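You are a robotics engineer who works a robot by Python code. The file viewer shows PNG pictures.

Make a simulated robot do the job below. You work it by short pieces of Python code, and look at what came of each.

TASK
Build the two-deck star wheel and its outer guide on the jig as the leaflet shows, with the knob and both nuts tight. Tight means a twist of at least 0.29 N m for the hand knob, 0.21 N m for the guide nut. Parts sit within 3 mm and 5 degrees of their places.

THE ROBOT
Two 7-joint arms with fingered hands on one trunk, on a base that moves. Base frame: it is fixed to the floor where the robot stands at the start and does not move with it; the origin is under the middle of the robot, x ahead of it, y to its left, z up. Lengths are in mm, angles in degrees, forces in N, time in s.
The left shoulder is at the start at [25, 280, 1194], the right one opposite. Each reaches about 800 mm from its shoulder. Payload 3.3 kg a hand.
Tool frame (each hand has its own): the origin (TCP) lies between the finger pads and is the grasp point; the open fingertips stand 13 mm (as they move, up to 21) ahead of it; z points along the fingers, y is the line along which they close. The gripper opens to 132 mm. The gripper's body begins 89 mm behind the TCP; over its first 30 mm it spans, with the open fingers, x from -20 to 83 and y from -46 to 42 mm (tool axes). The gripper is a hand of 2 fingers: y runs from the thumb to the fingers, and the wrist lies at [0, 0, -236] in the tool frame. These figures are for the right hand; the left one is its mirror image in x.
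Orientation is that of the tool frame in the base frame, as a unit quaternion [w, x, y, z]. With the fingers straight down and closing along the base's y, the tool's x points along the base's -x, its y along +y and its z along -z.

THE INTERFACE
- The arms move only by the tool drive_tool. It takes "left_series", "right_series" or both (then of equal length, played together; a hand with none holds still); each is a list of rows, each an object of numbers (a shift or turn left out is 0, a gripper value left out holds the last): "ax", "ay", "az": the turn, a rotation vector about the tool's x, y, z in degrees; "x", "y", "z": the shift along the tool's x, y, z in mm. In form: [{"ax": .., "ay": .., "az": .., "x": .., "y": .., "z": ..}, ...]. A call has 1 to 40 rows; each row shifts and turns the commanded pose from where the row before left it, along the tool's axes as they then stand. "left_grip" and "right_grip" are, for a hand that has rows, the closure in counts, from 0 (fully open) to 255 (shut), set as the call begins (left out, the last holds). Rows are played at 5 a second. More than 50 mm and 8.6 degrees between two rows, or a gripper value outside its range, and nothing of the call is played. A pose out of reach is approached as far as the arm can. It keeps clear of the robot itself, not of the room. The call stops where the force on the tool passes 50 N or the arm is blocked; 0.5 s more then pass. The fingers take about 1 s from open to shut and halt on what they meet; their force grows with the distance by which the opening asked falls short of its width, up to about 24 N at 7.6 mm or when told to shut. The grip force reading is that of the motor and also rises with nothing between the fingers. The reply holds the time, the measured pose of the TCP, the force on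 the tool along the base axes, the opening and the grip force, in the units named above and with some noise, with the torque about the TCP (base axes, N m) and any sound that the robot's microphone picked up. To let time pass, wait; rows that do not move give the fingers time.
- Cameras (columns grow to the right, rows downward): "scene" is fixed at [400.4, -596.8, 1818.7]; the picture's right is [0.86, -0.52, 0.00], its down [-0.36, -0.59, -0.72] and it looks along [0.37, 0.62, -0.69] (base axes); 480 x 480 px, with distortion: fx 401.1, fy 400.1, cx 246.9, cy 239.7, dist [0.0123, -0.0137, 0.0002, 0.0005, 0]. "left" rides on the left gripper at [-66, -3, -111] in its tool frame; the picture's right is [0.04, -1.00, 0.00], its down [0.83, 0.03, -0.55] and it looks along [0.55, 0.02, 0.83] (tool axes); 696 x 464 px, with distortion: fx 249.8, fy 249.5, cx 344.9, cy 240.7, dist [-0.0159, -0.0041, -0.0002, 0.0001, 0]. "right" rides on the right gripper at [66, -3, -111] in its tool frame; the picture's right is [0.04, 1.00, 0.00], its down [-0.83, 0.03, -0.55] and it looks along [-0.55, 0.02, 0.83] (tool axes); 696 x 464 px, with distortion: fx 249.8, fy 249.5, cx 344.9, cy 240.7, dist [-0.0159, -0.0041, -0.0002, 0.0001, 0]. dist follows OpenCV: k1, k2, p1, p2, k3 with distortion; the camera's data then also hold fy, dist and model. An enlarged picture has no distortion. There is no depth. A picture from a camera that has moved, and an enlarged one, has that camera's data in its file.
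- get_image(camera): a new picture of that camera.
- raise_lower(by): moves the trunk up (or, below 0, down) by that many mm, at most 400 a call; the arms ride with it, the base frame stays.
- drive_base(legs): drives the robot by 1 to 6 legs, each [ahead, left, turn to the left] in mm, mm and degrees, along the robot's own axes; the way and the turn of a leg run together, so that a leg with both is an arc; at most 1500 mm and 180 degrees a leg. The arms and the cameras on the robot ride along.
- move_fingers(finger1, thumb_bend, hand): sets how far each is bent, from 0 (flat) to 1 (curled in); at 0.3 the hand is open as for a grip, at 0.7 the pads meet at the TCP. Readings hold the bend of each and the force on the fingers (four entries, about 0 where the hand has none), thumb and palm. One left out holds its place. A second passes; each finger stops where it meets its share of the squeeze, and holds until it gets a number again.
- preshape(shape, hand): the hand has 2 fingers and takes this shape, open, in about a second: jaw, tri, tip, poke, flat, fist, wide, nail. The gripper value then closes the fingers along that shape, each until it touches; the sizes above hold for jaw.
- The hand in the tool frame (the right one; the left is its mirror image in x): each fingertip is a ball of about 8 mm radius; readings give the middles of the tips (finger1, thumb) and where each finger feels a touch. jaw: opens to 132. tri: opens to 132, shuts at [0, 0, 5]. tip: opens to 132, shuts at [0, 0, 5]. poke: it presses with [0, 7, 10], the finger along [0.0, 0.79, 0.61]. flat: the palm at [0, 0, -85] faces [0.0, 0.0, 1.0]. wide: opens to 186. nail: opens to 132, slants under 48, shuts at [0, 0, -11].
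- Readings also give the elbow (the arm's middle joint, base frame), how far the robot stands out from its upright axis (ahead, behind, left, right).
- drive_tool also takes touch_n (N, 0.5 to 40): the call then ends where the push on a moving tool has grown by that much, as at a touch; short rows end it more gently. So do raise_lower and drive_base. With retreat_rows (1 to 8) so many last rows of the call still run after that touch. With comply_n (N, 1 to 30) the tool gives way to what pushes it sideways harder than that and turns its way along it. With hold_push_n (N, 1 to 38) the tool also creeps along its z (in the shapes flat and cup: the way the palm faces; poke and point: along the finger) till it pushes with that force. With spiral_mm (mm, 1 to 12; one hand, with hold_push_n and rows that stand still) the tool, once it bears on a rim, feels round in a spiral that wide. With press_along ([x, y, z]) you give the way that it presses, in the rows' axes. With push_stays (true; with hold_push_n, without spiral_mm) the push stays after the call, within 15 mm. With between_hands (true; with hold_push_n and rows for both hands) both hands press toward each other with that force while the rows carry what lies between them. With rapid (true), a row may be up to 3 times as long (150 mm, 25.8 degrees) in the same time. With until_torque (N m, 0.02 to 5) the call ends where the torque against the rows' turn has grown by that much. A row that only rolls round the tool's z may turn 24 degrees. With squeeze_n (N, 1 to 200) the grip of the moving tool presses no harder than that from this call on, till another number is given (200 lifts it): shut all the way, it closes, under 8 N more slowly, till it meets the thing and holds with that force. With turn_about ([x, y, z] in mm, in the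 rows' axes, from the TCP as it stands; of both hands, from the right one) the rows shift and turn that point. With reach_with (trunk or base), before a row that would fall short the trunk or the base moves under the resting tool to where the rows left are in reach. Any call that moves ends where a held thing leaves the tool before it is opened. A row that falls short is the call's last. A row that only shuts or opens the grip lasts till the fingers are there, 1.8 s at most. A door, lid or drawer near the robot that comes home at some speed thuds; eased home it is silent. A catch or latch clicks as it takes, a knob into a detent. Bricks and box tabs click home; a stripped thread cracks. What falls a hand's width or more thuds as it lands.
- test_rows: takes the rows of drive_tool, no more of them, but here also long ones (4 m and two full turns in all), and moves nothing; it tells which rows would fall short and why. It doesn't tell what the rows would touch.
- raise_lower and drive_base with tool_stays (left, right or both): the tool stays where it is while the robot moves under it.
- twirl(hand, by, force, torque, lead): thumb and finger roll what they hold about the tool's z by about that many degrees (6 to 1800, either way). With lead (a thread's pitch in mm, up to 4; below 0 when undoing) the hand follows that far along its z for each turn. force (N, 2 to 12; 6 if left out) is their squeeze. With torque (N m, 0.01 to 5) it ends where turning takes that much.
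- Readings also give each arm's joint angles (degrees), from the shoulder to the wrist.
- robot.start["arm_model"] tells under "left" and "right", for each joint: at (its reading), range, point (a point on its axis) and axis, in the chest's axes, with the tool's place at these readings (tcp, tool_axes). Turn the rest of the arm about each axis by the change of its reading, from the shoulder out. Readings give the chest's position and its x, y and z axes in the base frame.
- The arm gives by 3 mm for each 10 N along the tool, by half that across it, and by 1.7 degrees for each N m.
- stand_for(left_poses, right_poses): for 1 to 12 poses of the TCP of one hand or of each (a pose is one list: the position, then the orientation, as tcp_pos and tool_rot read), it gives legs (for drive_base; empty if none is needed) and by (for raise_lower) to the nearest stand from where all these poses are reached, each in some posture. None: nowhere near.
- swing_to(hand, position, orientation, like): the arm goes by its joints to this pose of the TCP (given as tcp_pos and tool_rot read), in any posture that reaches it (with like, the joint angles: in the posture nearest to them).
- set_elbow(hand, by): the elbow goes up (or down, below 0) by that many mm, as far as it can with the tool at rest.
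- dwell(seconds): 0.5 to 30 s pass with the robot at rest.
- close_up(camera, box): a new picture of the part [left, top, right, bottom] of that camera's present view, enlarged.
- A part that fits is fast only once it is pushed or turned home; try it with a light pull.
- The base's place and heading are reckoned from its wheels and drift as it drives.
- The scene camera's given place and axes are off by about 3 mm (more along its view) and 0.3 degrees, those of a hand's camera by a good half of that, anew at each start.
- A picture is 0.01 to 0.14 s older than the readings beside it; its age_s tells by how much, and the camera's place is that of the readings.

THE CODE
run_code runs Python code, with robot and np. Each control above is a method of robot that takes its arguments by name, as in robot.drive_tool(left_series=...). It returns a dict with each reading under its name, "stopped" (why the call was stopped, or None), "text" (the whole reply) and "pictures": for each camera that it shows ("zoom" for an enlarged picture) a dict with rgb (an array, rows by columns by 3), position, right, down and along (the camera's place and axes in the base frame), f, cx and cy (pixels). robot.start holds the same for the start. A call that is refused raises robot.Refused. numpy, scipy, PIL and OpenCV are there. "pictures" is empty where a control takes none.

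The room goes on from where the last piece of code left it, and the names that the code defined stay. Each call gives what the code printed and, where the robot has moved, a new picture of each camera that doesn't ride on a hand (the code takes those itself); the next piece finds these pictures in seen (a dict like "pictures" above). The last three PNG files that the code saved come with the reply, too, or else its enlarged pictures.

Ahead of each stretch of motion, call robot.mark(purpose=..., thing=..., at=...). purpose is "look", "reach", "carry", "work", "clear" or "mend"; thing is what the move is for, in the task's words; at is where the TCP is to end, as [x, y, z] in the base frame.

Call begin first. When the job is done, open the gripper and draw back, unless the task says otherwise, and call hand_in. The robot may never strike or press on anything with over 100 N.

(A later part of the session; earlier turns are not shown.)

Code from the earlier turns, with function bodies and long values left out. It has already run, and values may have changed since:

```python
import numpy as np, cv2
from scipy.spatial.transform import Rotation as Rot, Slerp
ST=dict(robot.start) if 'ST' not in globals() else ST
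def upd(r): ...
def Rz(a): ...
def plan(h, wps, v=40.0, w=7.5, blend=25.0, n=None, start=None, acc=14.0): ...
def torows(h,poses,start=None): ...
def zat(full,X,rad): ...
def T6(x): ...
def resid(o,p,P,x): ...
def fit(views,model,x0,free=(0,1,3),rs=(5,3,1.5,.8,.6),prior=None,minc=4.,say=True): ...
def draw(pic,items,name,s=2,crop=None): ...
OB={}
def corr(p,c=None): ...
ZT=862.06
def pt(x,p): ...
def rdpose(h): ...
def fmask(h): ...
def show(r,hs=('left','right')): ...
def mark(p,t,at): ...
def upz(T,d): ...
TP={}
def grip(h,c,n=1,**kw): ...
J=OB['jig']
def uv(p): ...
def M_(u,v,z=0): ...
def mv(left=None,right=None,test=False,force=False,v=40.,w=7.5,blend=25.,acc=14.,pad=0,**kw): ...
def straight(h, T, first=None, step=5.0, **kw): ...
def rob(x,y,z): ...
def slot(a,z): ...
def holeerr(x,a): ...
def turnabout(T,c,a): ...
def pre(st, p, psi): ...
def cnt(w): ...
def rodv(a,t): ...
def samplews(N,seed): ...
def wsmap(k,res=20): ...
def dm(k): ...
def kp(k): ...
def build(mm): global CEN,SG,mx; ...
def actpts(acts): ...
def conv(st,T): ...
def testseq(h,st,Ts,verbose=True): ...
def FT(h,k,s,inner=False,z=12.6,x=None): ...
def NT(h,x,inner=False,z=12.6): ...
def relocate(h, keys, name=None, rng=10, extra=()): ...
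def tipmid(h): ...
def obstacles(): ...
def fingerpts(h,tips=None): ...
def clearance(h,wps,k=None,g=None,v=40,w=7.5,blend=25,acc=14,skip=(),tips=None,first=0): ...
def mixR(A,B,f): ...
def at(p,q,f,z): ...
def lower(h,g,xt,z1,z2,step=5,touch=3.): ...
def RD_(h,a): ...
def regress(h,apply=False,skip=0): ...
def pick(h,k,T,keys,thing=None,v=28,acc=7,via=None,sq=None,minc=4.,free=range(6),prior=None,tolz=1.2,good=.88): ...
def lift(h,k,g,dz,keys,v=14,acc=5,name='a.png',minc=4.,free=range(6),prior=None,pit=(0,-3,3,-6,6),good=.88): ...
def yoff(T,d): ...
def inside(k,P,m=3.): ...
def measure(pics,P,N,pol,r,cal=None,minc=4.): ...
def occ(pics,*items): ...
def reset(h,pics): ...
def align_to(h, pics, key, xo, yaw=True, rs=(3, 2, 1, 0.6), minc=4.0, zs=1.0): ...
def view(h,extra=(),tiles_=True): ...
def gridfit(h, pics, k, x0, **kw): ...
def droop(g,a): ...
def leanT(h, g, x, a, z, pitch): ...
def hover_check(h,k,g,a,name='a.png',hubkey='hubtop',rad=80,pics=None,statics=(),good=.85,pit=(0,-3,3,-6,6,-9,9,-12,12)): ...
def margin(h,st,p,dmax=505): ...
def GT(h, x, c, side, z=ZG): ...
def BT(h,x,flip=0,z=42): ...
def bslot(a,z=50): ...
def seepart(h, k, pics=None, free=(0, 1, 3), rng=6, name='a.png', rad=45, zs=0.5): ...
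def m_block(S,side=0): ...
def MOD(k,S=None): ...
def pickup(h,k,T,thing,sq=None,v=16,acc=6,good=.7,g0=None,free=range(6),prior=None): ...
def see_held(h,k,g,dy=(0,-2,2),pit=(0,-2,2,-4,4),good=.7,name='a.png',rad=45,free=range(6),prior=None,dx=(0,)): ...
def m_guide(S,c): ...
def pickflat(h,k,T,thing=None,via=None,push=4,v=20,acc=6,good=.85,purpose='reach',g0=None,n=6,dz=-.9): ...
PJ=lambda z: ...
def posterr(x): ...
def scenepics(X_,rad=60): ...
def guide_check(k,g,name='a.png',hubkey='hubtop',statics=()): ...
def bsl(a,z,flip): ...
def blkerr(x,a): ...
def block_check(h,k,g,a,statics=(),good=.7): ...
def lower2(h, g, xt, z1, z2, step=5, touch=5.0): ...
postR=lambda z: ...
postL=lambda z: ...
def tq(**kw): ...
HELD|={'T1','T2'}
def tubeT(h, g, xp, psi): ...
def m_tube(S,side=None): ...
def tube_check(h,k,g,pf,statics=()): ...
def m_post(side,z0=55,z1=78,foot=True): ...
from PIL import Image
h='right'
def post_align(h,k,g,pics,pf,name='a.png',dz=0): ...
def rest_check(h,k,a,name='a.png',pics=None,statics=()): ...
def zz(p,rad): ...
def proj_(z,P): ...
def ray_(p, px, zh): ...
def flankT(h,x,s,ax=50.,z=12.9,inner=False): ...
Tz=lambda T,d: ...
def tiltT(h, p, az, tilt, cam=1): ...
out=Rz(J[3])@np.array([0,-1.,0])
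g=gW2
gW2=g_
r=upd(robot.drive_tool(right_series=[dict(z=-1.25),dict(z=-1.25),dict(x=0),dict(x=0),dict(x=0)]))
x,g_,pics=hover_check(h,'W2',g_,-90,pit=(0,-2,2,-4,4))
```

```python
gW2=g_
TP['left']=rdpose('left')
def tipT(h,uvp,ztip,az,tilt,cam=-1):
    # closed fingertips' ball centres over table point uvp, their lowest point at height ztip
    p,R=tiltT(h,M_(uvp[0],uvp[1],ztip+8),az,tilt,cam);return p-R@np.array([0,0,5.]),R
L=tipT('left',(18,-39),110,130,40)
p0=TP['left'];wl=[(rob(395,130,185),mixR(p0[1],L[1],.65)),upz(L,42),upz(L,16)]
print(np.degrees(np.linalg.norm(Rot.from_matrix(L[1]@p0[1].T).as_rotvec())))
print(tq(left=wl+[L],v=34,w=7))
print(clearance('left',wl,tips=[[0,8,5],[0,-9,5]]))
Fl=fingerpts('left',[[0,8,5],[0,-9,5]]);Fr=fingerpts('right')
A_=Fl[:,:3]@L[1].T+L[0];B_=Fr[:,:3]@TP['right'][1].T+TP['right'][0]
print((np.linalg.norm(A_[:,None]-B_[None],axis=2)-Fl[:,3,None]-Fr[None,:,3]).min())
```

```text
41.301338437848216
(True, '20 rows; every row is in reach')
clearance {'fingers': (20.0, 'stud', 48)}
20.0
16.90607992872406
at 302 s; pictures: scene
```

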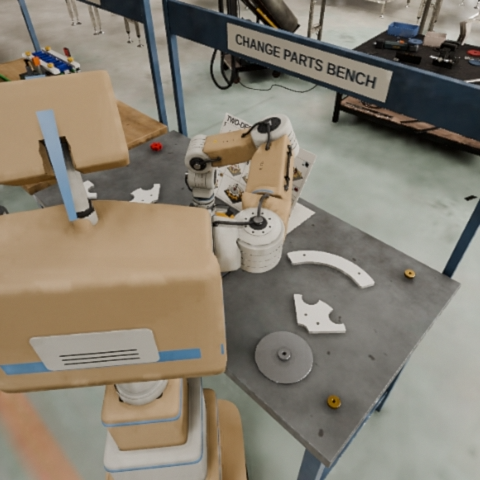

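```python
mark('mend','white segment',L[0])
Rt=(TP['right'][0]+np.array([-.45,.4,-1.8]),TP['right'][1])
r=mv(left=wl,right=[Rt],v=32,w=7,acc=8,left_grip=248)
pr=view('right');reset('right',pr);pl=view('left');reset('left',pl)
occ(pl,('W2',slot(-90,100)));occ(pr,('W2',slot(-90,100)))
draw(pl[0],[(MOD('W2'),slot(-90,100)),(MOD('hubtop'),OB['hub'])],'a.png',s=2)
draw(pr[0],[(MOD('W2'),slot(-90,100)),(MOD('hubtop'),OB['hub'])],'b.png',s=2)
```

```text
22 rows t 307.5 stopped: None
left [ 742.66  251.83 1001.  ] psi 145.0 F [-0.8, -0.2, 0.5] T [-0.02, 0.02, -0.03] w 4.6 gf 0.0 tips [[0.2, 9.7, 4.8], [-0.5, -9.8, 5.3]] ff [0.0, 0.0] q [86, -12, -103, 50, -42, 26, -27]
right [748.53 214.54 972.7 ] psi -40.8 F [-3.2, 3.4, -1.4] T [0.0, -0.02, 0.03] w 78.8 gf 24.2 tips [[0.9, 46.4, 4.4], [0.1, -52.1, 5.3]] ff [22.8, 23.1] q [100, 19, -114, 99, -66, 6, 4]
  > right_touch: [[-0.5, 43.7, 4.6], [0.6, -46.5, 2.9]]
  > left joints allow a turn about the tool's z of: [140.0, -100.0]
  > right joints allow a turn about the tool's z of: [170.0, -190.0]
  > stops so far: 1, the hardest at 53 N
at 308 s; pictures: scene, a.png, b.png
```

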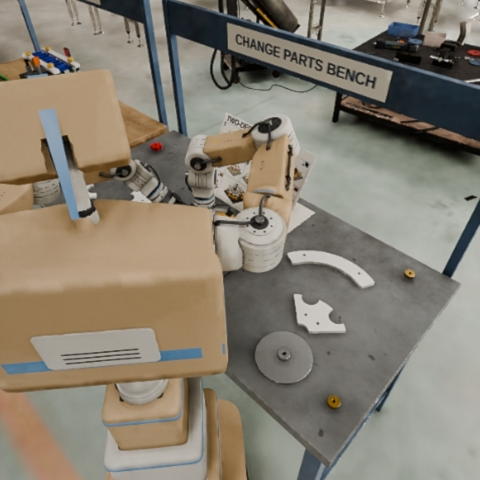

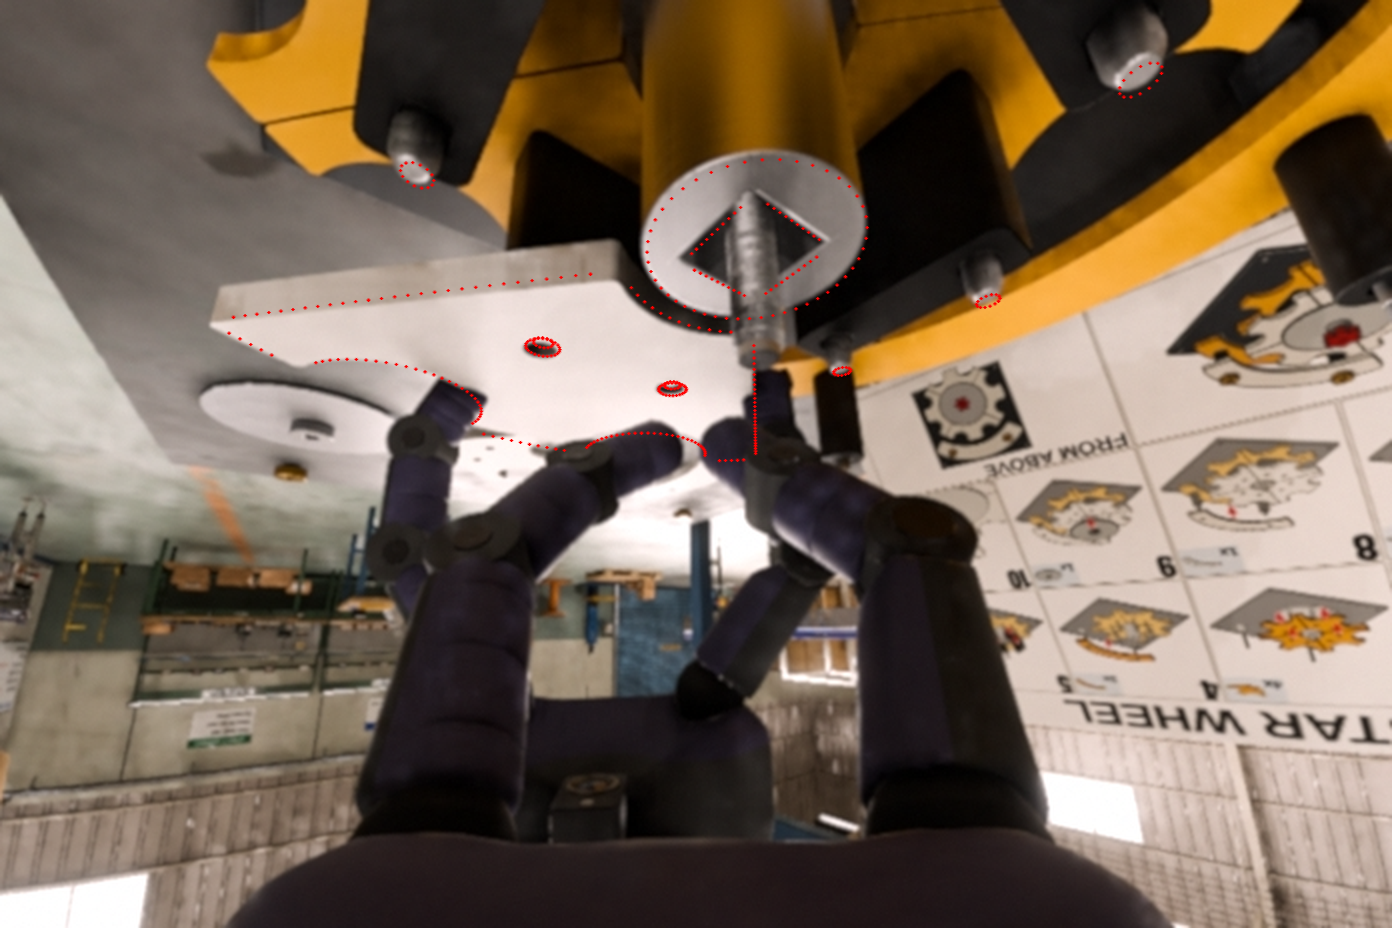

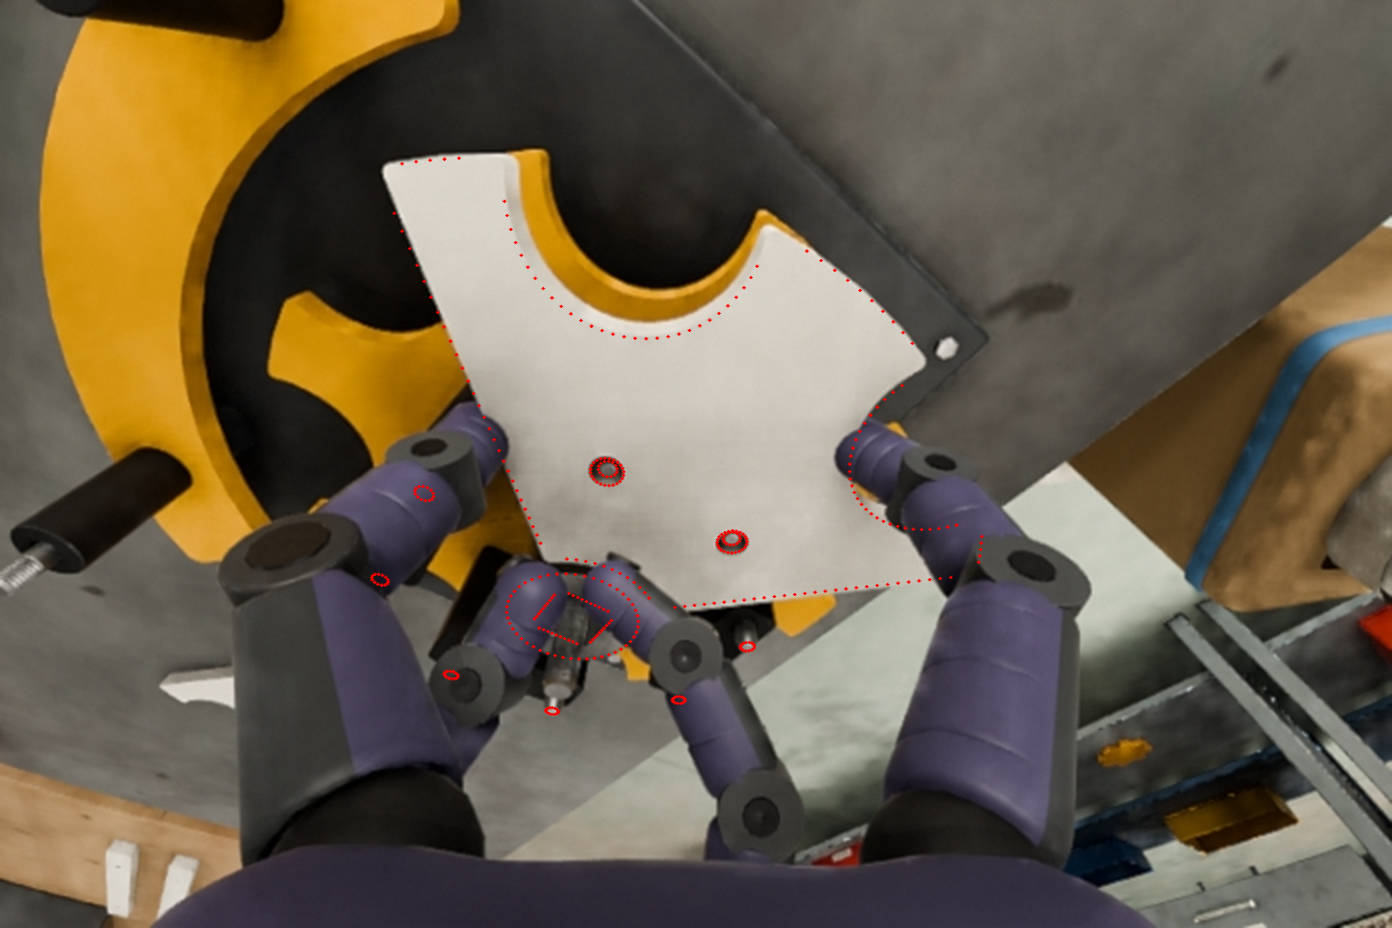

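```python
xh,Oh=fit(pl,MOD('hubtop'),OB['hub'],free=(0,1,2,3),rs=(3,2,1,.6));print(xh-OB['hub'])
xw,Ow=fit(pl,MOD('W2'),slot(-90,100),free=(0,1,2,3),rs=(3,2,1,.6));print(xw-slot(-90,100))
z=robot.close_up(camera='left',box=[490,200,690,334])['pictures']['zoom'];Image.fromarray(z['rgb'][::-1,::-1]).resize((1392,928),Image.BICUBIC).save('a.png')
z=robot.close_up(camera='left',box=[570,205,690,285])['pictures']['zoom'];Image.fromarray(z['rgb'][::-1,::-1]).resize((1392,928),Image.BICUBIC).save('b.png')
```

```text
fit [716.97 286.16 891.94  15.57   0.     0.  ] n 152/200 inl 102 med 0.114
[-1.33  0.06 -0.12 -0.01  0.    0.  ]
numpy/_core/fromnumeric.py:3860: RuntimeWarning: Mean of empty slice.
  return _methods._mean(a, axis=axis, dtype=dtype,
numpy/_core/_methods.py:144: RuntimeWarning: invalid value encountered in scalar divide
  ret = ret.dtype.type(ret / rcount)
fit [722.77 280.9  959.5  -75.28   0.     0.  ] n 0/196 inl 0 med nan
[ 4.47 -5.2  -2.56 -0.86  0.    0.  ]
at 308 s; pictures: a.png, b.png
```

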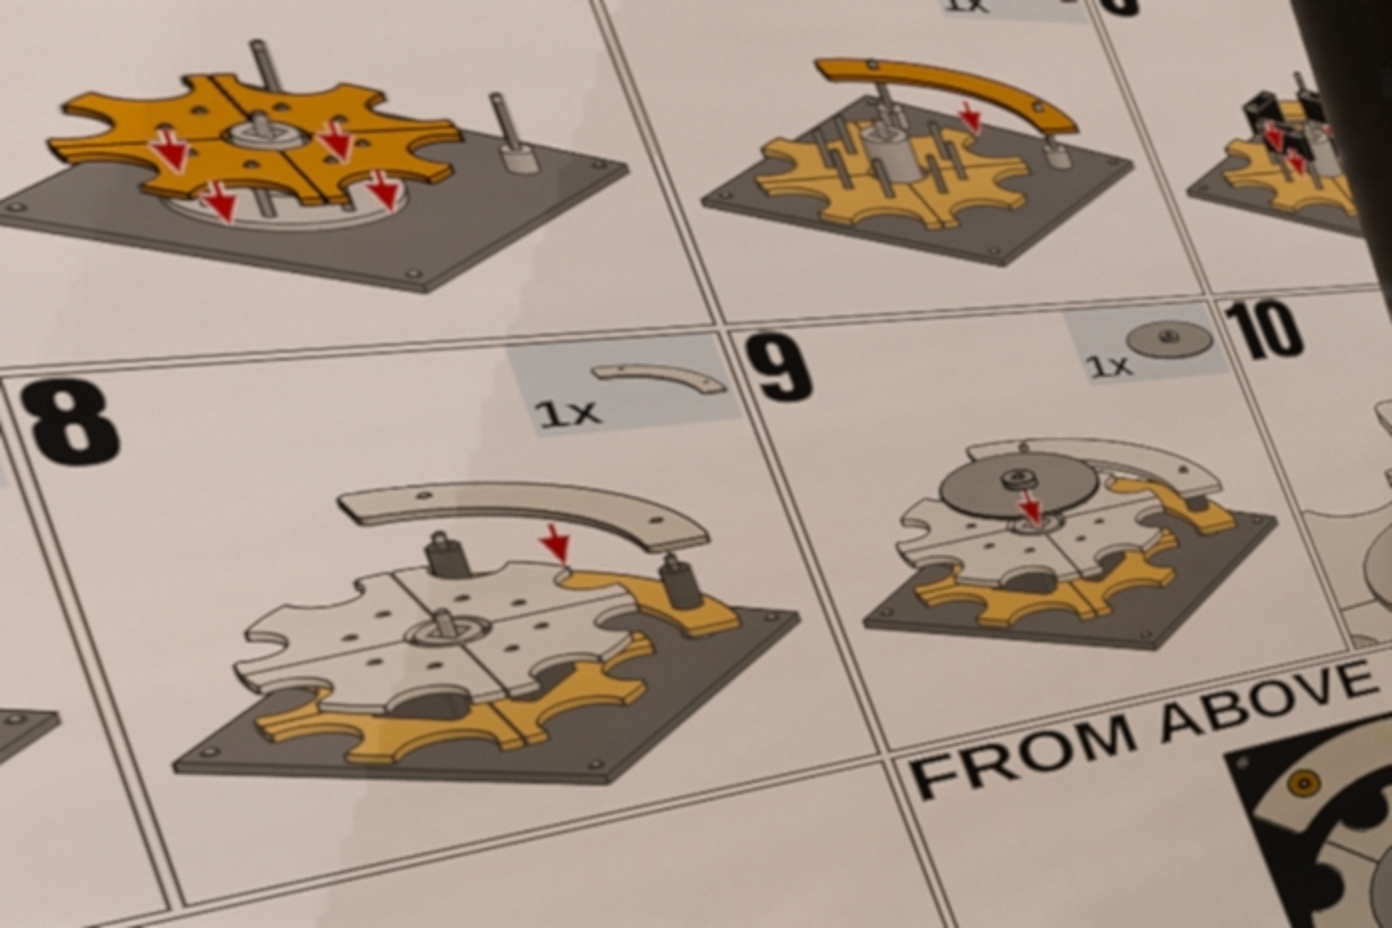

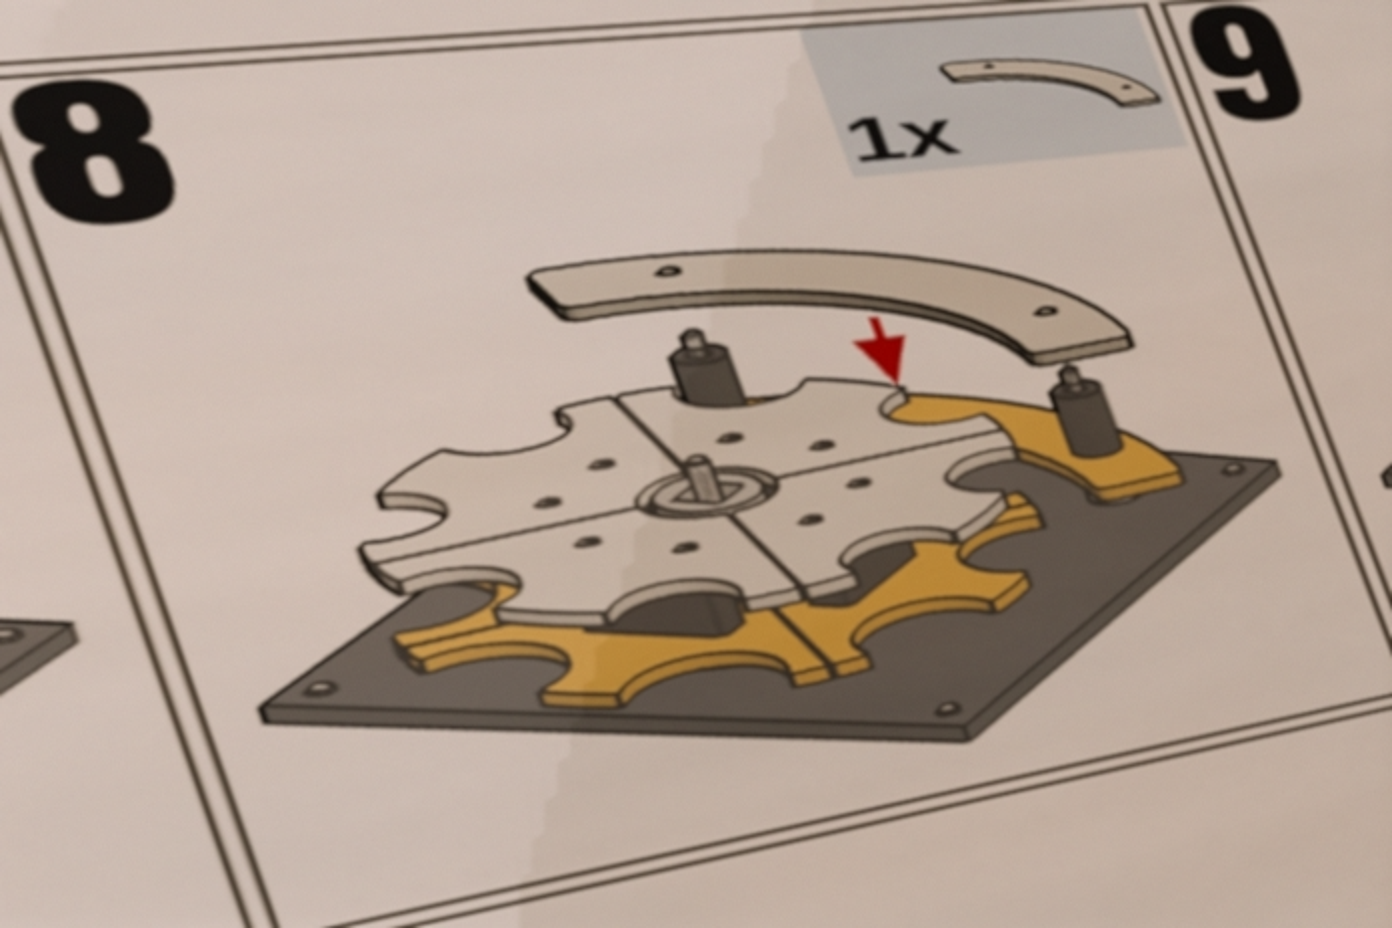

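```python
TP['left']=(TP['left'][0]+[1.33,0,.1],TP['left'][1])
L=tipT('left',(15,-40),108.5,130,40)
r=straight('left',L,first=upz(L,9),step=2.2,touch_n=2.)
print([(uv(q),round(q[2]-ZT-8,1)) for q in [TP['left'][0]+TP['left'][1]@np.array(t) for t in ST['left_fingertips']]]);show(r,('right',))
pl=view('left');reset('left',pl);occ(pl)
draw(pl[0],[(MOD('W2'),slot(-90,100)),(MOD('hubtop'),OB['hub'])],'a.png',s=2)
```

```text
t 309.5 stopped: stopped in row 6 (left hand): the force on the tool changed by as much as was asked; the commanded pose now lies on the row's line, as far along as the tool got
left [738.69 254.09 984.6 ] psi 145.4 F [0.3, 0.2, 1.1] T [0.0, -0.03, 0.01] w 4.6 gf 0.0 tips [[0.2, 9.7, 4.8], [-0.5, -9.8, 5.3]] ff [0.0, 0.4] q [84, -12, -104, 49, -41, 26, -28]
  > left_touch: [-, [-5.0, -12.3, 14.6]]
  > right_touch: [[0.0, 44.1, 5.3], [1.0, -47.0, 2.7]]
  > left joints allow a turn about the tool's z of: [180.0, -90.0]
  > stops so far: 1, the hardest at 53 N
  > stopped in row 6 (left hand): the force on the tool changed by as much as was asked; the commanded pose now lies on the row's line, as far along as the tool got
[(array([  6.02, -45.19]), np.float64(111.0)), (array([ 20.81, -32.48]), np.float64(110.2))]
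t 309.5 stopped: stopped in row 6 (left hand): the force on the tool changed by as much as was asked; the commanded pose now lies on the row's line, as far along as the tool got
right [748.34 214.95 972.7 ] psi -40.7 F [-2.7, 1.2, -1.2] T [-0.04, 0.02, 0.02] w 78.8 gf 24.3 tips [[0.9, 46.4, 4.4], [0.1, -52.1, 5.3]] ff [22.9, 22.0] q [100, 19, -114, 98, -66, 6, 4]
  > left_touch: [-, [-5.0, -12.3, 14.6]]
  > right_touch: [[0.0, 44.1, 5.3], [1.0, -47.0, 2.7]]
  > left joints allow a turn about the tool's z of: [180.0, -90.0]
  > stops so far: 1, the hardest at 53 N
  > stopped in row 6 (left hand): the force on the tool changed by as much as was asked; the commanded pose now lies on the row's line, as far along as the tool got
at 310 s; pictures: scene, a.png
```

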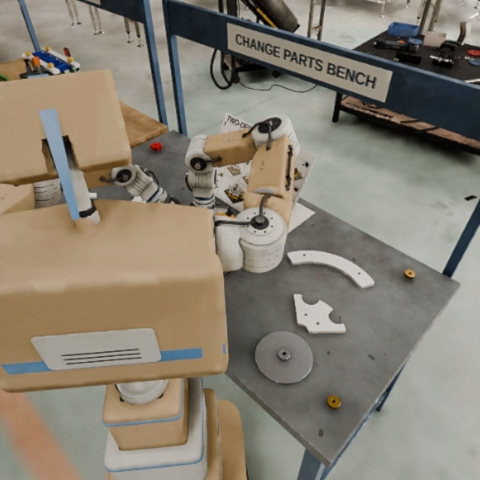

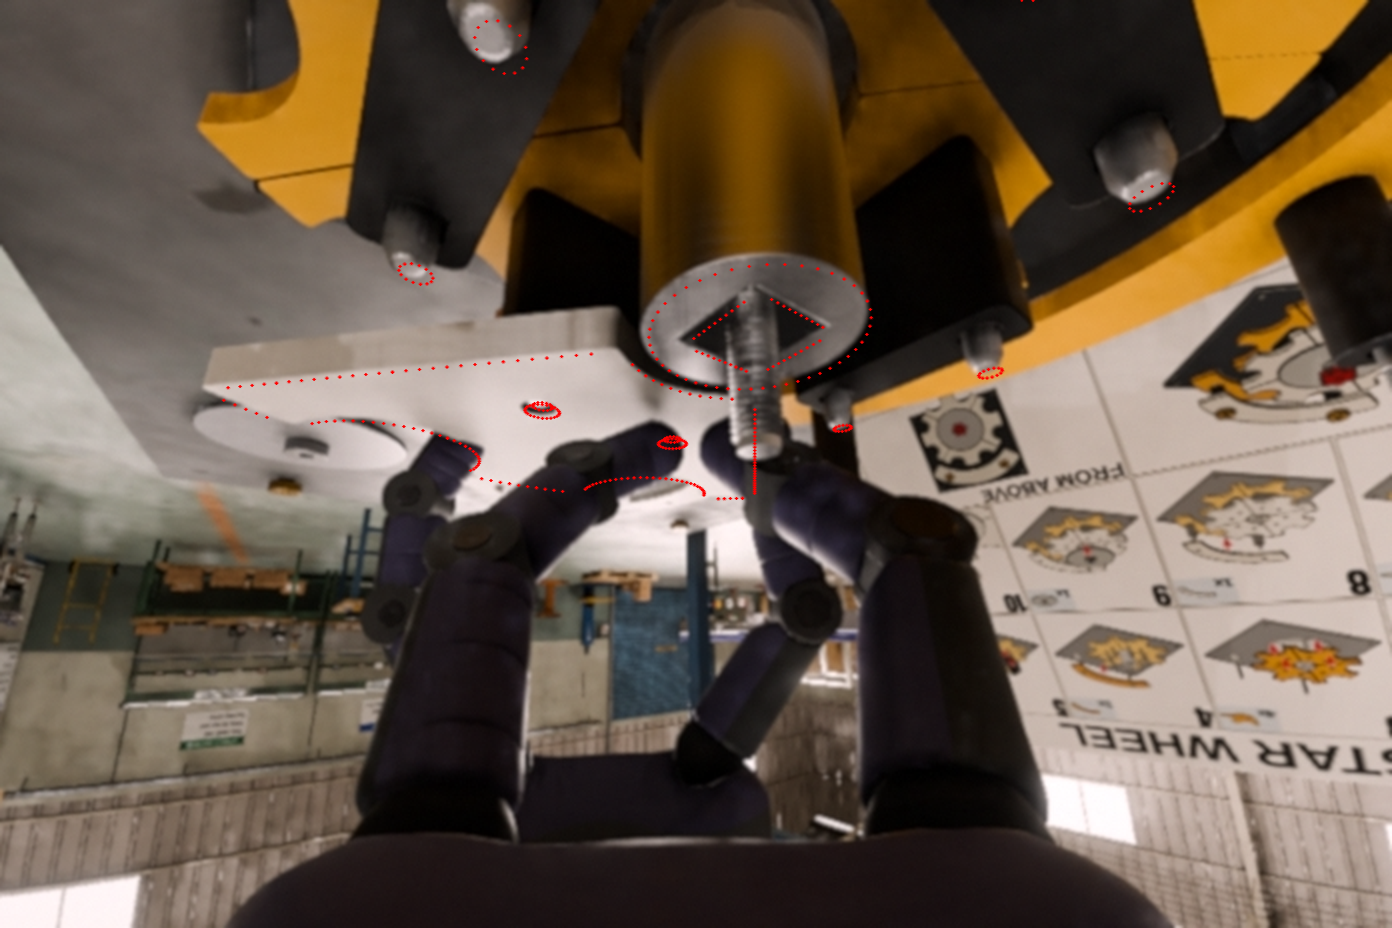

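```python
h='right'
r=grip(h,cnt(100),n=3);HELD.discard('W2');show(r,('left',))
TP[h]=rdpose(h)
_fm0=fmask
def tilt_check(k,a,name='a.png',h='right',x0=None):
    pics=view(h);reset(h,pics);occ(pics)
    best=None
    for p_ in (0,3,6,9,12,15):
        s=slot(a,100);Rp=T6(s)[0];piv=pt(s,[68.3,0,0]);x0=s.copy();x0[4]=p_;x0[:3]=piv-T6(x0)[0]@[68.3,0,0]
        x,O=fit(pics,MOD(k),x0,free=range(6),rs=(2.5,1.5,.8,.6),say=False);n=(np.abs(resid(O[0],corr(pics[0]),MOD(k)[0],x))<.15).sum()
        if best is None or n>best[0]:best=(n,x,O[0])
    n,x,O=best;print('inl',n);holeerr(x,a);draw(pics[0],[(MOD(k),x,O)],name,s=2,crop=30);return x
x=tilt_check('W2',-90)
```

```text
t 311.9 stopped: None
right [746.05 215.78 973.3 ] psi -40.7 F [-0.1, 0.4, 0.1] T [-0.02, 0.03, 0.02] w 100.8 gf 0.1 tips [[0.1, 57.4, 5.0], [0.0, -59.0, 4.9]] ff [0.0, 0.1] q [100, 19, -114, 98, -66, 6, 4]
  > left_mean force: [-0.16, 0.11, 0.25]
  > right_mean force: [-0.46, 0.31, -0.32]
  > right joints allow a turn about the tool's z of: [170.0, -190.0]
  > stops so far: 1, the hardest at 53 N
t 311.9 stopped: None
left [738.19 253.79 984.5 ] psi 145.5 F [0.4, -0.1, -0.5] T [0.02, 0.01, 0.03] w 4.6 gf 0.0 tips [[0.2, 9.7, 4.8], [-0.5, -9.8, 5.3]] ff [0.0, 0.3] q [83, -11, -104, 49, -41, 26, -28]
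  > left_mean force: [-0.16, 0.11, 0.25]
  > right_mean force: [-0.46, 0.31, -0.32]
  > right joints allow a turn about the tool's z of: [170.0, -190.0]
  > stops so far: 1, the hardest at 53 N
inl 139
holes (radial, across, height): [-1.25  0.42 99.99] [-1.23  0.42 99.97] pitch 0.2 roll 0.0
at 312 s; pictures: scene, a.png
```

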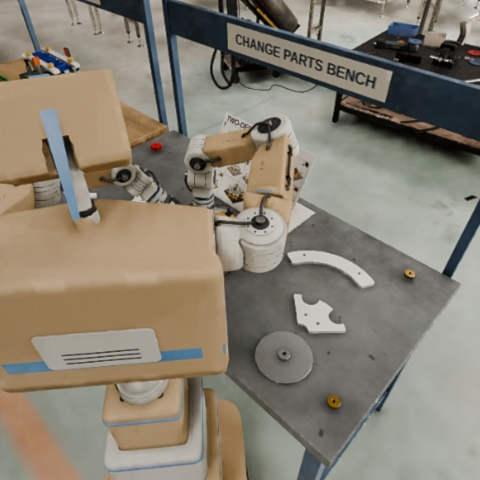

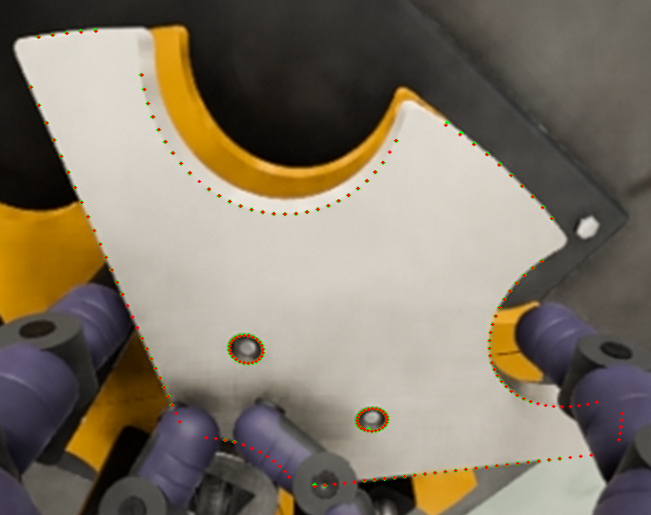

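```python
TP['left']=rdpose('left');z0=TP['left'][0][2]
for i in range(3):
    T=(TP['left'][0]+out*.45+[0,0,1.4],TP['left'][1])
    r=upd(robot.drive_tool(left_series=torows('left',[((TP['left'][0]+T[0])/2,T[1]),T,T],start=TP['left'])));TP['left']=T
    print('raised',round(rdpose('left')[0][2]-z0,1),ST['left_finger forces'][:2],ST.get('left_touch'))
    x=tilt_check('W2',-90)
```

```text
raised 2.2 [0.1, 0.1] [None, [-5.0, -12.3, 14.6]]
inl 144
holes (radial, across, height): [ -1.44   0.4  100.52] [ -1.41   0.4  100.51] pitch 3.9 roll 0.0
raised 3.8 [0.1, 0.1] [None, [-5.0, -12.3, 14.6]]
inl 148
holes (radial, across, height): [ -1.55   0.29 100.9 ] [ -1.51   0.29 100.9 ] pitch 6.2 roll 0.0
raised 4.2 [0.0, 0.1] [None, [-5.0, -12.3, 14.6]]
inl 137
holes (radial, across, height): [ -1.62   0.29 101.02] [ -1.58   0.29 101.03] pitch 6.9 roll -0.0
at 314 s; pictures: scene, a.png
```

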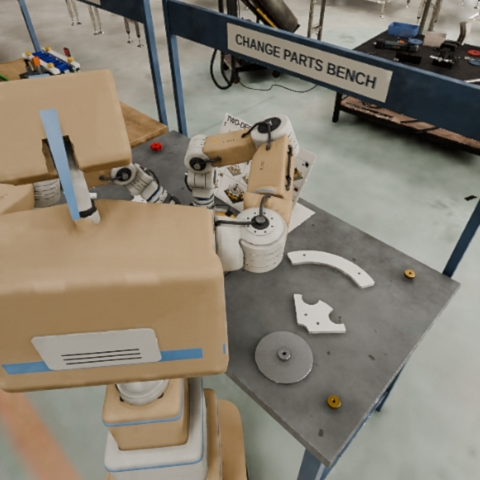

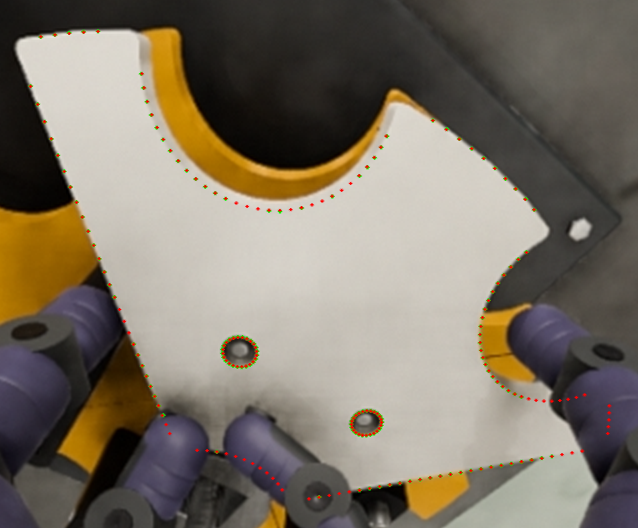

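```python
for i in range(2):
    T=(TP['left'][0]+out*.7+[0,0,1.8],TP['left'][1])
    r=upd(robot.drive_tool(left_series=torows('left',[((TP['left'][0]+T[0])/2,T[1]),T,T],start=TP['left'])));TP['left']=T
    print('raised',round(rdpose('left')[0][2]-z0,1),ST['left_finger forces'][:2],[l for l in r['text'].split('\n') if 'touch' in l])
    x=tilt_check('W2',-90)
pl=view('left');reset('left',pl);z=zat(pl[0],pt(slot(-90,105),[45,0,0]),50);Image.fromarray(z['rgb'][::-1,::-1]).resize((1392,920),Image.BICUBIC).save('b.png')
```

```text
raised 6.3 [0.0, 0.1] []
inl 143
holes (radial, across, height): [ -1.72   0.22 101.65] [ -1.69   0.22 101.62] pitch 10.4 roll 0.0
raised 7.7 [0.0, 0.0] []
inl 144
holes (radial, across, height): [ -1.78   0.05 102.28] [ -1.76   0.05 102.22] pitch 13.9 roll 0.1
at 316 s; pictures: scene, a.png, b.png
```

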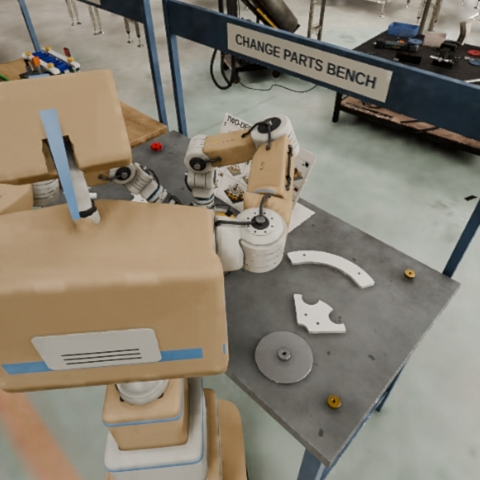

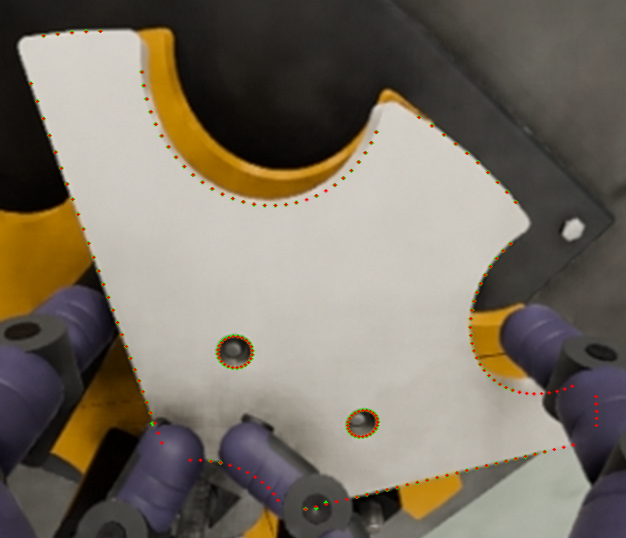

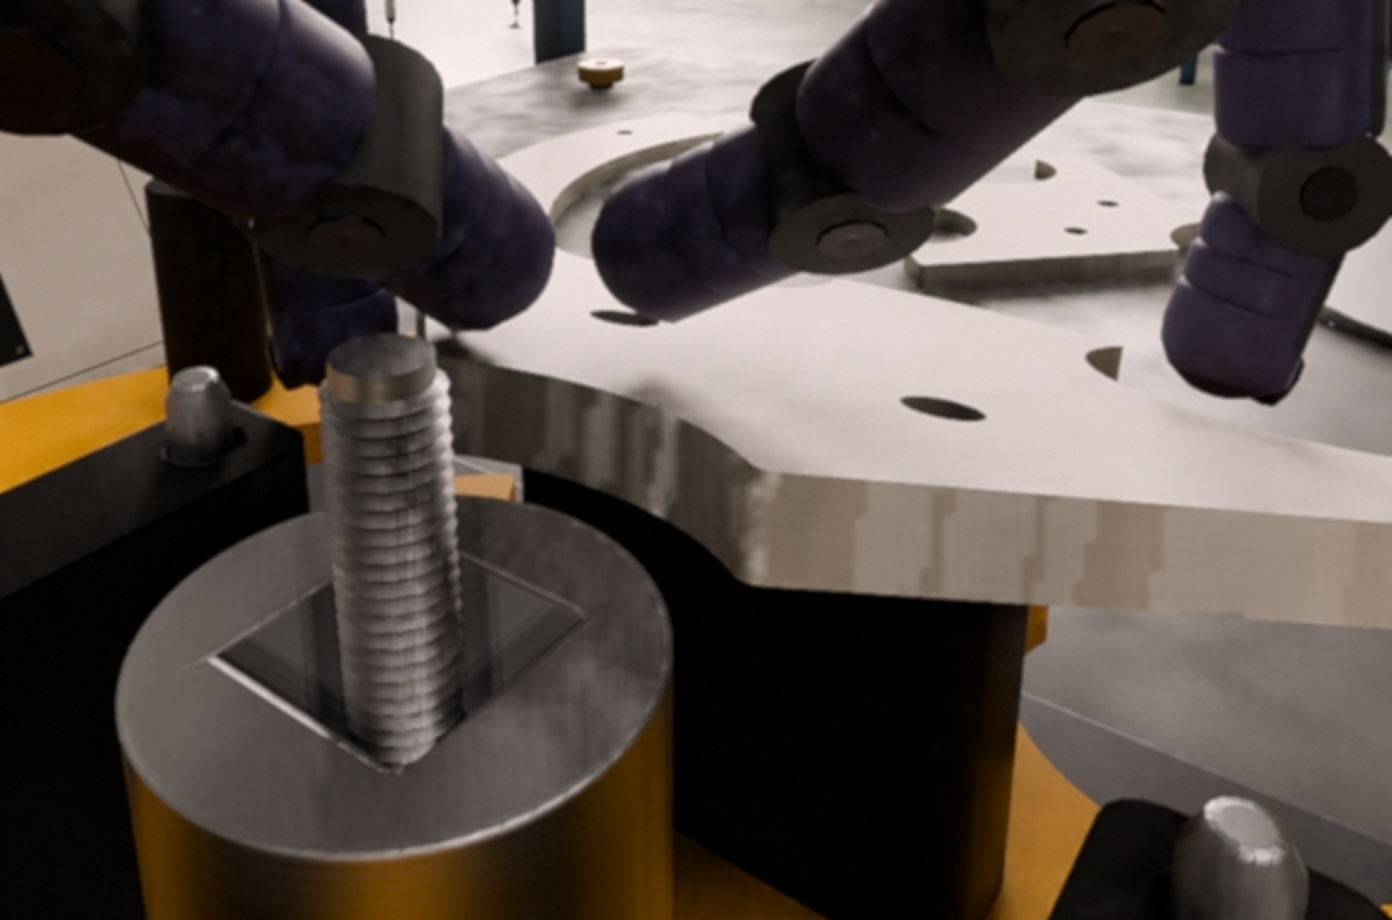

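```python
T=(TP['left'][0]+out*.9+[0,0,1.8],TP['left'][1])
r=upd(robot.drive_tool(left_series=torows('left',[((TP['left'][0]+T[0])/2,T[1]),T,T,T],start=TP['left'])));TP['left']=T
print('raised',round(rdpose('left')[0][2]-z0,1),ST['left_finger forces'][:2],[l for l in r['text'].split('\n') if 'touch' in l])
x=tilt_check('W2',-90)
pl=view('left');reset('left',pl);z=zat(pl[0],pt(slot(-90,115),[35,15,0]),25);Image.fromarray(z['rgb'][::-1,::-1]).resize((1392,920),Image.BICUBIC).save('b.png')
```

```text
raised 9.1 [0.0, 0.0] []
inl 130
holes (radial, across, height): [ -1.68   0.05 102.75] [ -1.7    0.05 102.67] pitch 16.4 roll 0.1
at 317 s; pictures: scene, a.png, b.png
```

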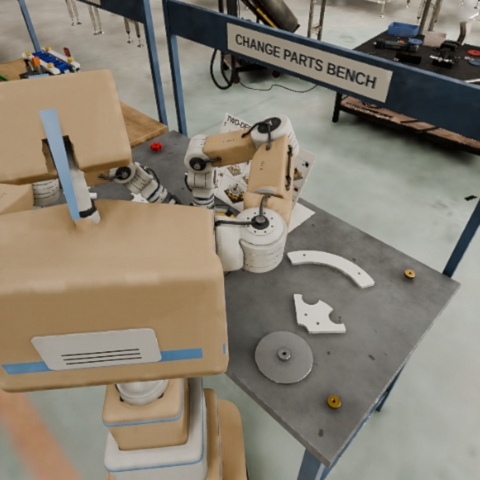

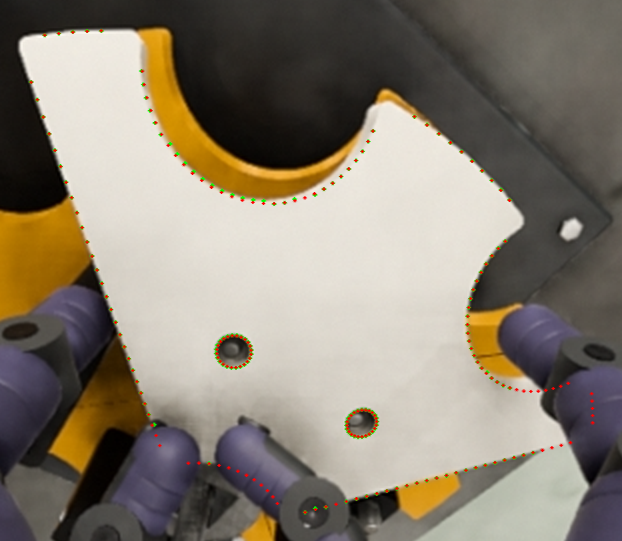

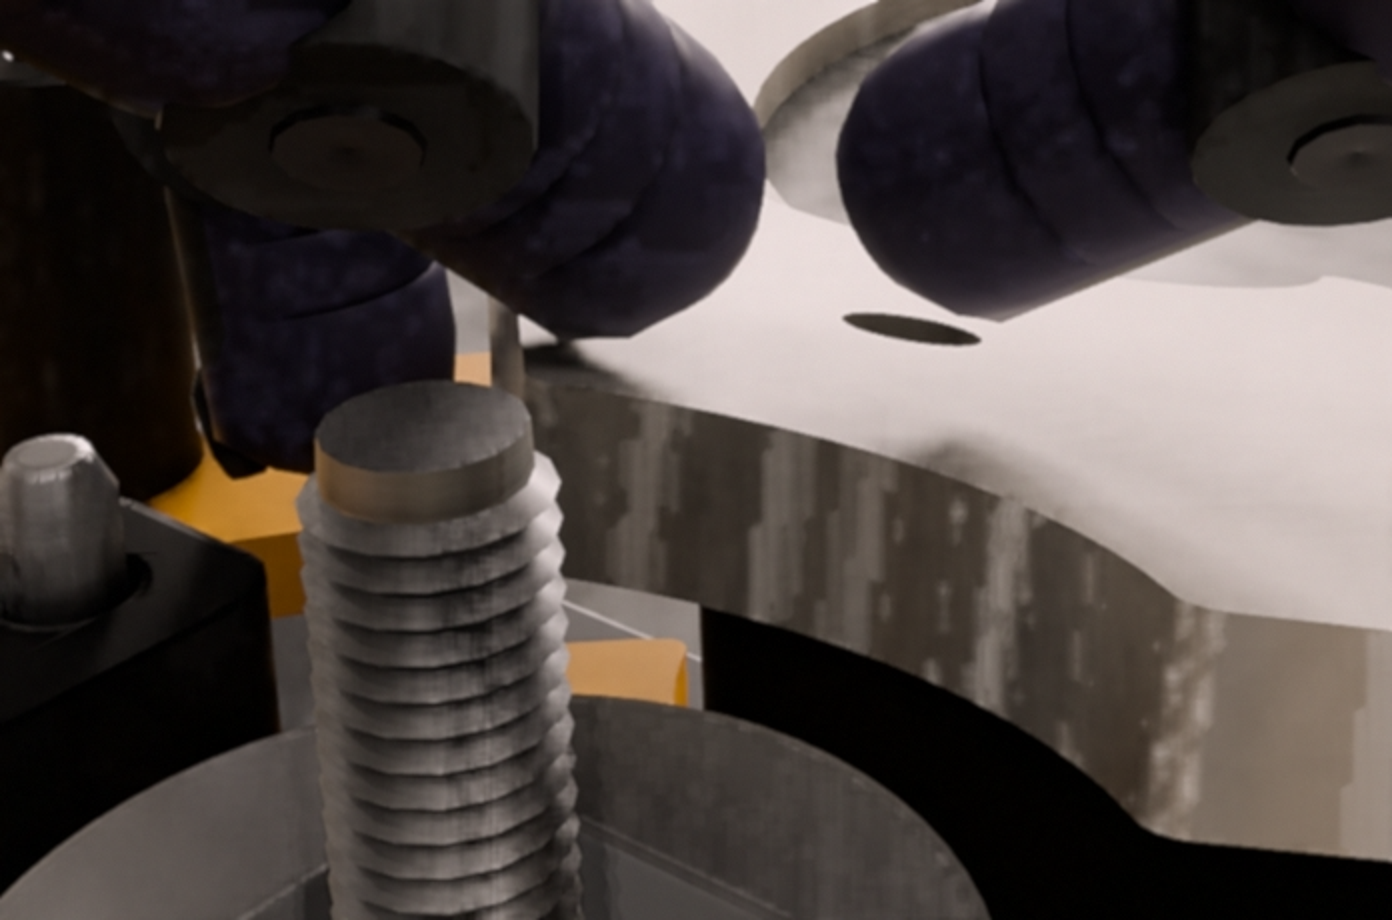

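```python
T=(TP['left'][0]-out*3.6+[0,0,-11.5],TP['left'][1])
r=straight('left',T,step=2.,touch_n=2.)
print(round(rdpose('left')[0][2]-z0,1))
x=tilt_check('W2',-90)
```

```text
t 318.2 stopped: None
left [739.38 253.58 984.1 ] psi 145.5 F [-0.6, 0.5, 0.8] T [-0.01, -0.05, 0.02] w 4.8 gf 0.1 tips [[0.2, 9.7, 4.8], [0.5, -10.2, 4.5]] ff [0.0, 1.7] q [83, -12, -104, 49, -41, 26, -28]
  > left_touch: [-, [-4.8, -12.3, 14.3]]
  > left joints allow a turn about the tool's z of: [180.0, -90.0]
  > stops so far: 1, the hardest at 53 N
-0.4
inl 139
holes (radial, across, height): [-2.15  0.1  99.94] [-2.14  0.1  99.99] pitch -0.5 roll -0.1
at 318 s; pictures: scene, a.png
```

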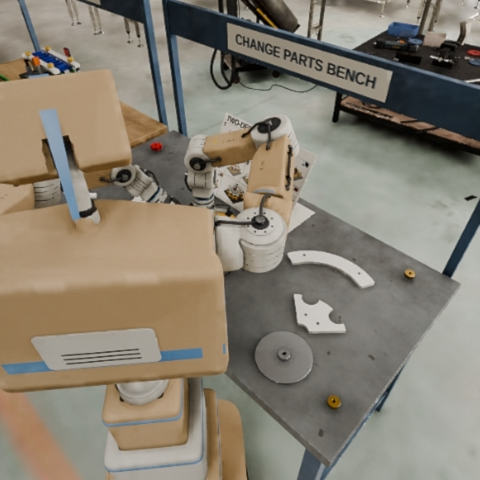

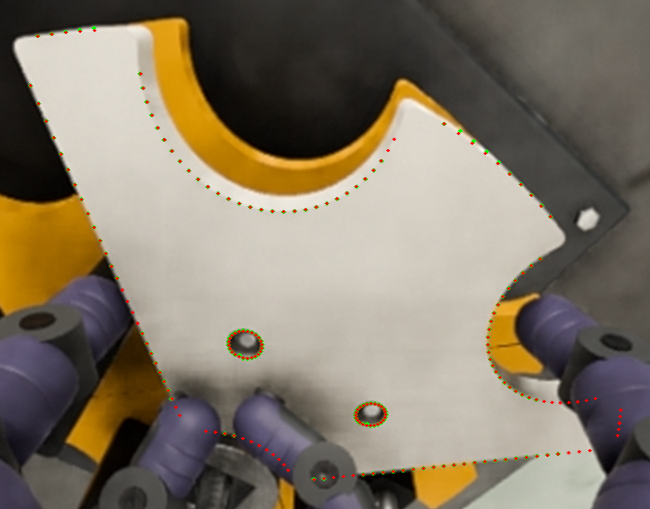

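```python
h='right'
TP['left']=rdpose('left');TP['left']=(TP['left'][0]+[1.3,0,0],TP['left'][1])
L=tipT('left',(-45,-54),110,130,40);L=(L[0],TP['left'][1])
wl=[upz(TP['left'],30),upz(L,30),upz(L,8)]
print(clearance('left',wl,tips=[[0,9.7,5],[0,-9.8,5]],first=2),tq(left=wl+[L],v=16,acc=6))
Fl=fingerpts('left',[[0,9.7,5],[0,-9.8,5]]);Fr=fingerpts('right');B_=Fr[:,:3]@TP['right'][1].T+TP['right'][0]
print(min((np.linalg.norm((Fl[:,:3]@R.T+p)[:,None]-B_[None],axis=2)-Fl[:,3,None]-Fr[None,:,3]).min() for p,R in plan('left',wl+[L],16,7,15,n=40,acc=6,start=TP['left'])))
print([(uv(q),round(q[2]-ZT-8,1)) for q in [L[0]+L[1]@np.array(t) for t in ST['left_fingertips']]])
```

```text
clearance {'fingers': (10.0, 'pin', 2)}
10.0 (True, '11 rows; every row is in reach')
20.255525111826202
[(array([-52.38, -60.27]), np.float64(110.3)), (array([-37.16, -47.46]), np.float64(110.7))]
at 318 s; pictures: scene
```

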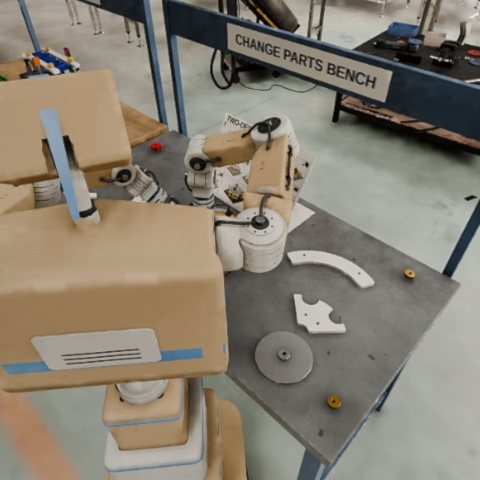

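```python
Rr=Rot.from_rotvec(Rz(J[3]+130)@np.array([np.radians(4),0,0])).as_matrix();c=L[0]+L[1]@np.array([0,0,5.]);L=(c+Rr@(L[0]-c)+[0,0,.5],Rr@L[1])
mark('mend','white segment',L[0])
r=grip('right',255,n=3)
if ST['right_grip_force']<20:r=grip('right',255)
assert ST['right_grip_force']>18 and 75<ST['right_gripper_width']<90
wl=[upz(TP['left'],30),upz(L,30),upz(L,6)]
r=mv(left=wl,v=18,acc=7,blend=14)
r=straight('left',upz(L,-3),step=1.8,touch_n=1.5)
print([(uv(q),round(q[2]-ZT-8,1)) for q in [TP['left'][0]+TP['left'][1]@np.array(t) for t in ST['left_fingertips']]]);show(r,('right',))
TP['right']=rdpose('right');x=tilt_check('W2',-90)
pl=view('left');Image.fromarray(pl[0]['rgb'][::-1,::-1]).resize((1392,928),Image.BICUBIC).save('b.png')
```

```text
t 320.0 stopped: None
right [745.95 215.78 973.3 ] psi -40.6 F [-0.6, 0.0, 0.3] T [-0.04, -0.02, 0.05] w 79.9 gf 23.9 tips [[0.3, 47.1, 5.0], [0.2, -52.8, 4.0]] ff [23.6, 22.6] q [100, 19, -114, 98, -66, 6, 4]
  > left_mean force: [-0.08, -0.04, 2.12]
  > left_touch: [[-4.5, 8.1, 15.1], [-5.2, -11.4, 14.7]]
  > right_mean force: [-0.17, -0.19, -0.1]
  > right_touch: [[0.4, 43.0, 5.1], [1.4, -47.6, 2.1]]
  > right joints allow a turn about the tool's z of: [170.0, -190.0]
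  > stops so far: 1, the hardest at 53 N
9 rows t 322.5 stopped: None
left [684.66 224.24 988.7 ] psi 148.8 F [0.2, -0.3, -0.1] T [0.0, 0.0, 0.01] w 2.4 gf 0.0 tips [[-0.5, 10.4, 5.0], [0.7, -9.4, 5.4]] ff [0.1, 0.0] q [82, 1, -98, 73, -45, 15, -22]
  > right_touch: [[-0.4, 42.5, 5.1], [0.7, -48.5, 3.2]]
  > left joints allow a turn about the tool's z of: [180.0, -220.0]
  > stops so far: 1, the hardest at 53 N
t 323.9 stopped: stopped in row 4 (left hand): the force on the tool changed by as much as was asked; the commanded pose now lies on the row's line, as far along as the tool got
left [683.66 224.26 985.8 ] psi 148.8 F [0.3, -0.8, -0.2] T [0.03, -0.01, 0.0] w 3.4 gf 0.0 tips [[-0.5, 10.4, 5.0], [0.1, -10.8, 5.4]] ff [0.1, 0.1] q [82, 1, -98, 73, -44, 15, -23]
  > right_touch: [[-0.3, 42.8, 5.0], [1.4, -48.7, 3.8]]
  > left joints allow a turn about the tool's z of: [180.0, -230.0]
  > stops so far: 1, the hardest at 53 N
  > stopped in row 4 (left hand): the force on the tool changed by as much as was asked; the commanded pose now lies on the row's line, as far along as the tool got
[(array([-55.93, -59.7 ]), np.float64(112.3)), (array([-39.29, -46.61]), np.float64(110.9))]
t 323.9 stopped: stopped in row 4 (left hand): the force on the tool changed by as much as was asked; the commanded pose now lies on the row's line, as far along as the tool got
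right [745.85 215.78 973.2 ] psi -40.6 F [0.3, -0.2, 0.1] T [0.0, -0.03, 0.02] w 79.8 gf 24.3 tips [[0.3, 47.1, 5.0], [0.2, -52.8, 4.0]] ff [24.0, 22.5] q [100, 19, -114, 98, -66, 6, 4]
  > right_touch: [[-0.3, 42.8, 5.0], [1.4, -48.7, 3.8]]
  > left joints allow a turn about the tool's z of: [180.0, -230.0]
  > stops so far: 1, the hardest at 53 N
  > stopped in row 4 (left hand): the force on the tool changed by as much as was asked; the commanded pose now lies on the row's line, as far along as the tool got
inl 123
holes (radial, across, height): [ -1.84  -0.04 100.22] [ -2.04  -0.04 100.24] pitch -1.5 roll -0.0
at 324 s; pictures: scene, a.png, b.png
```

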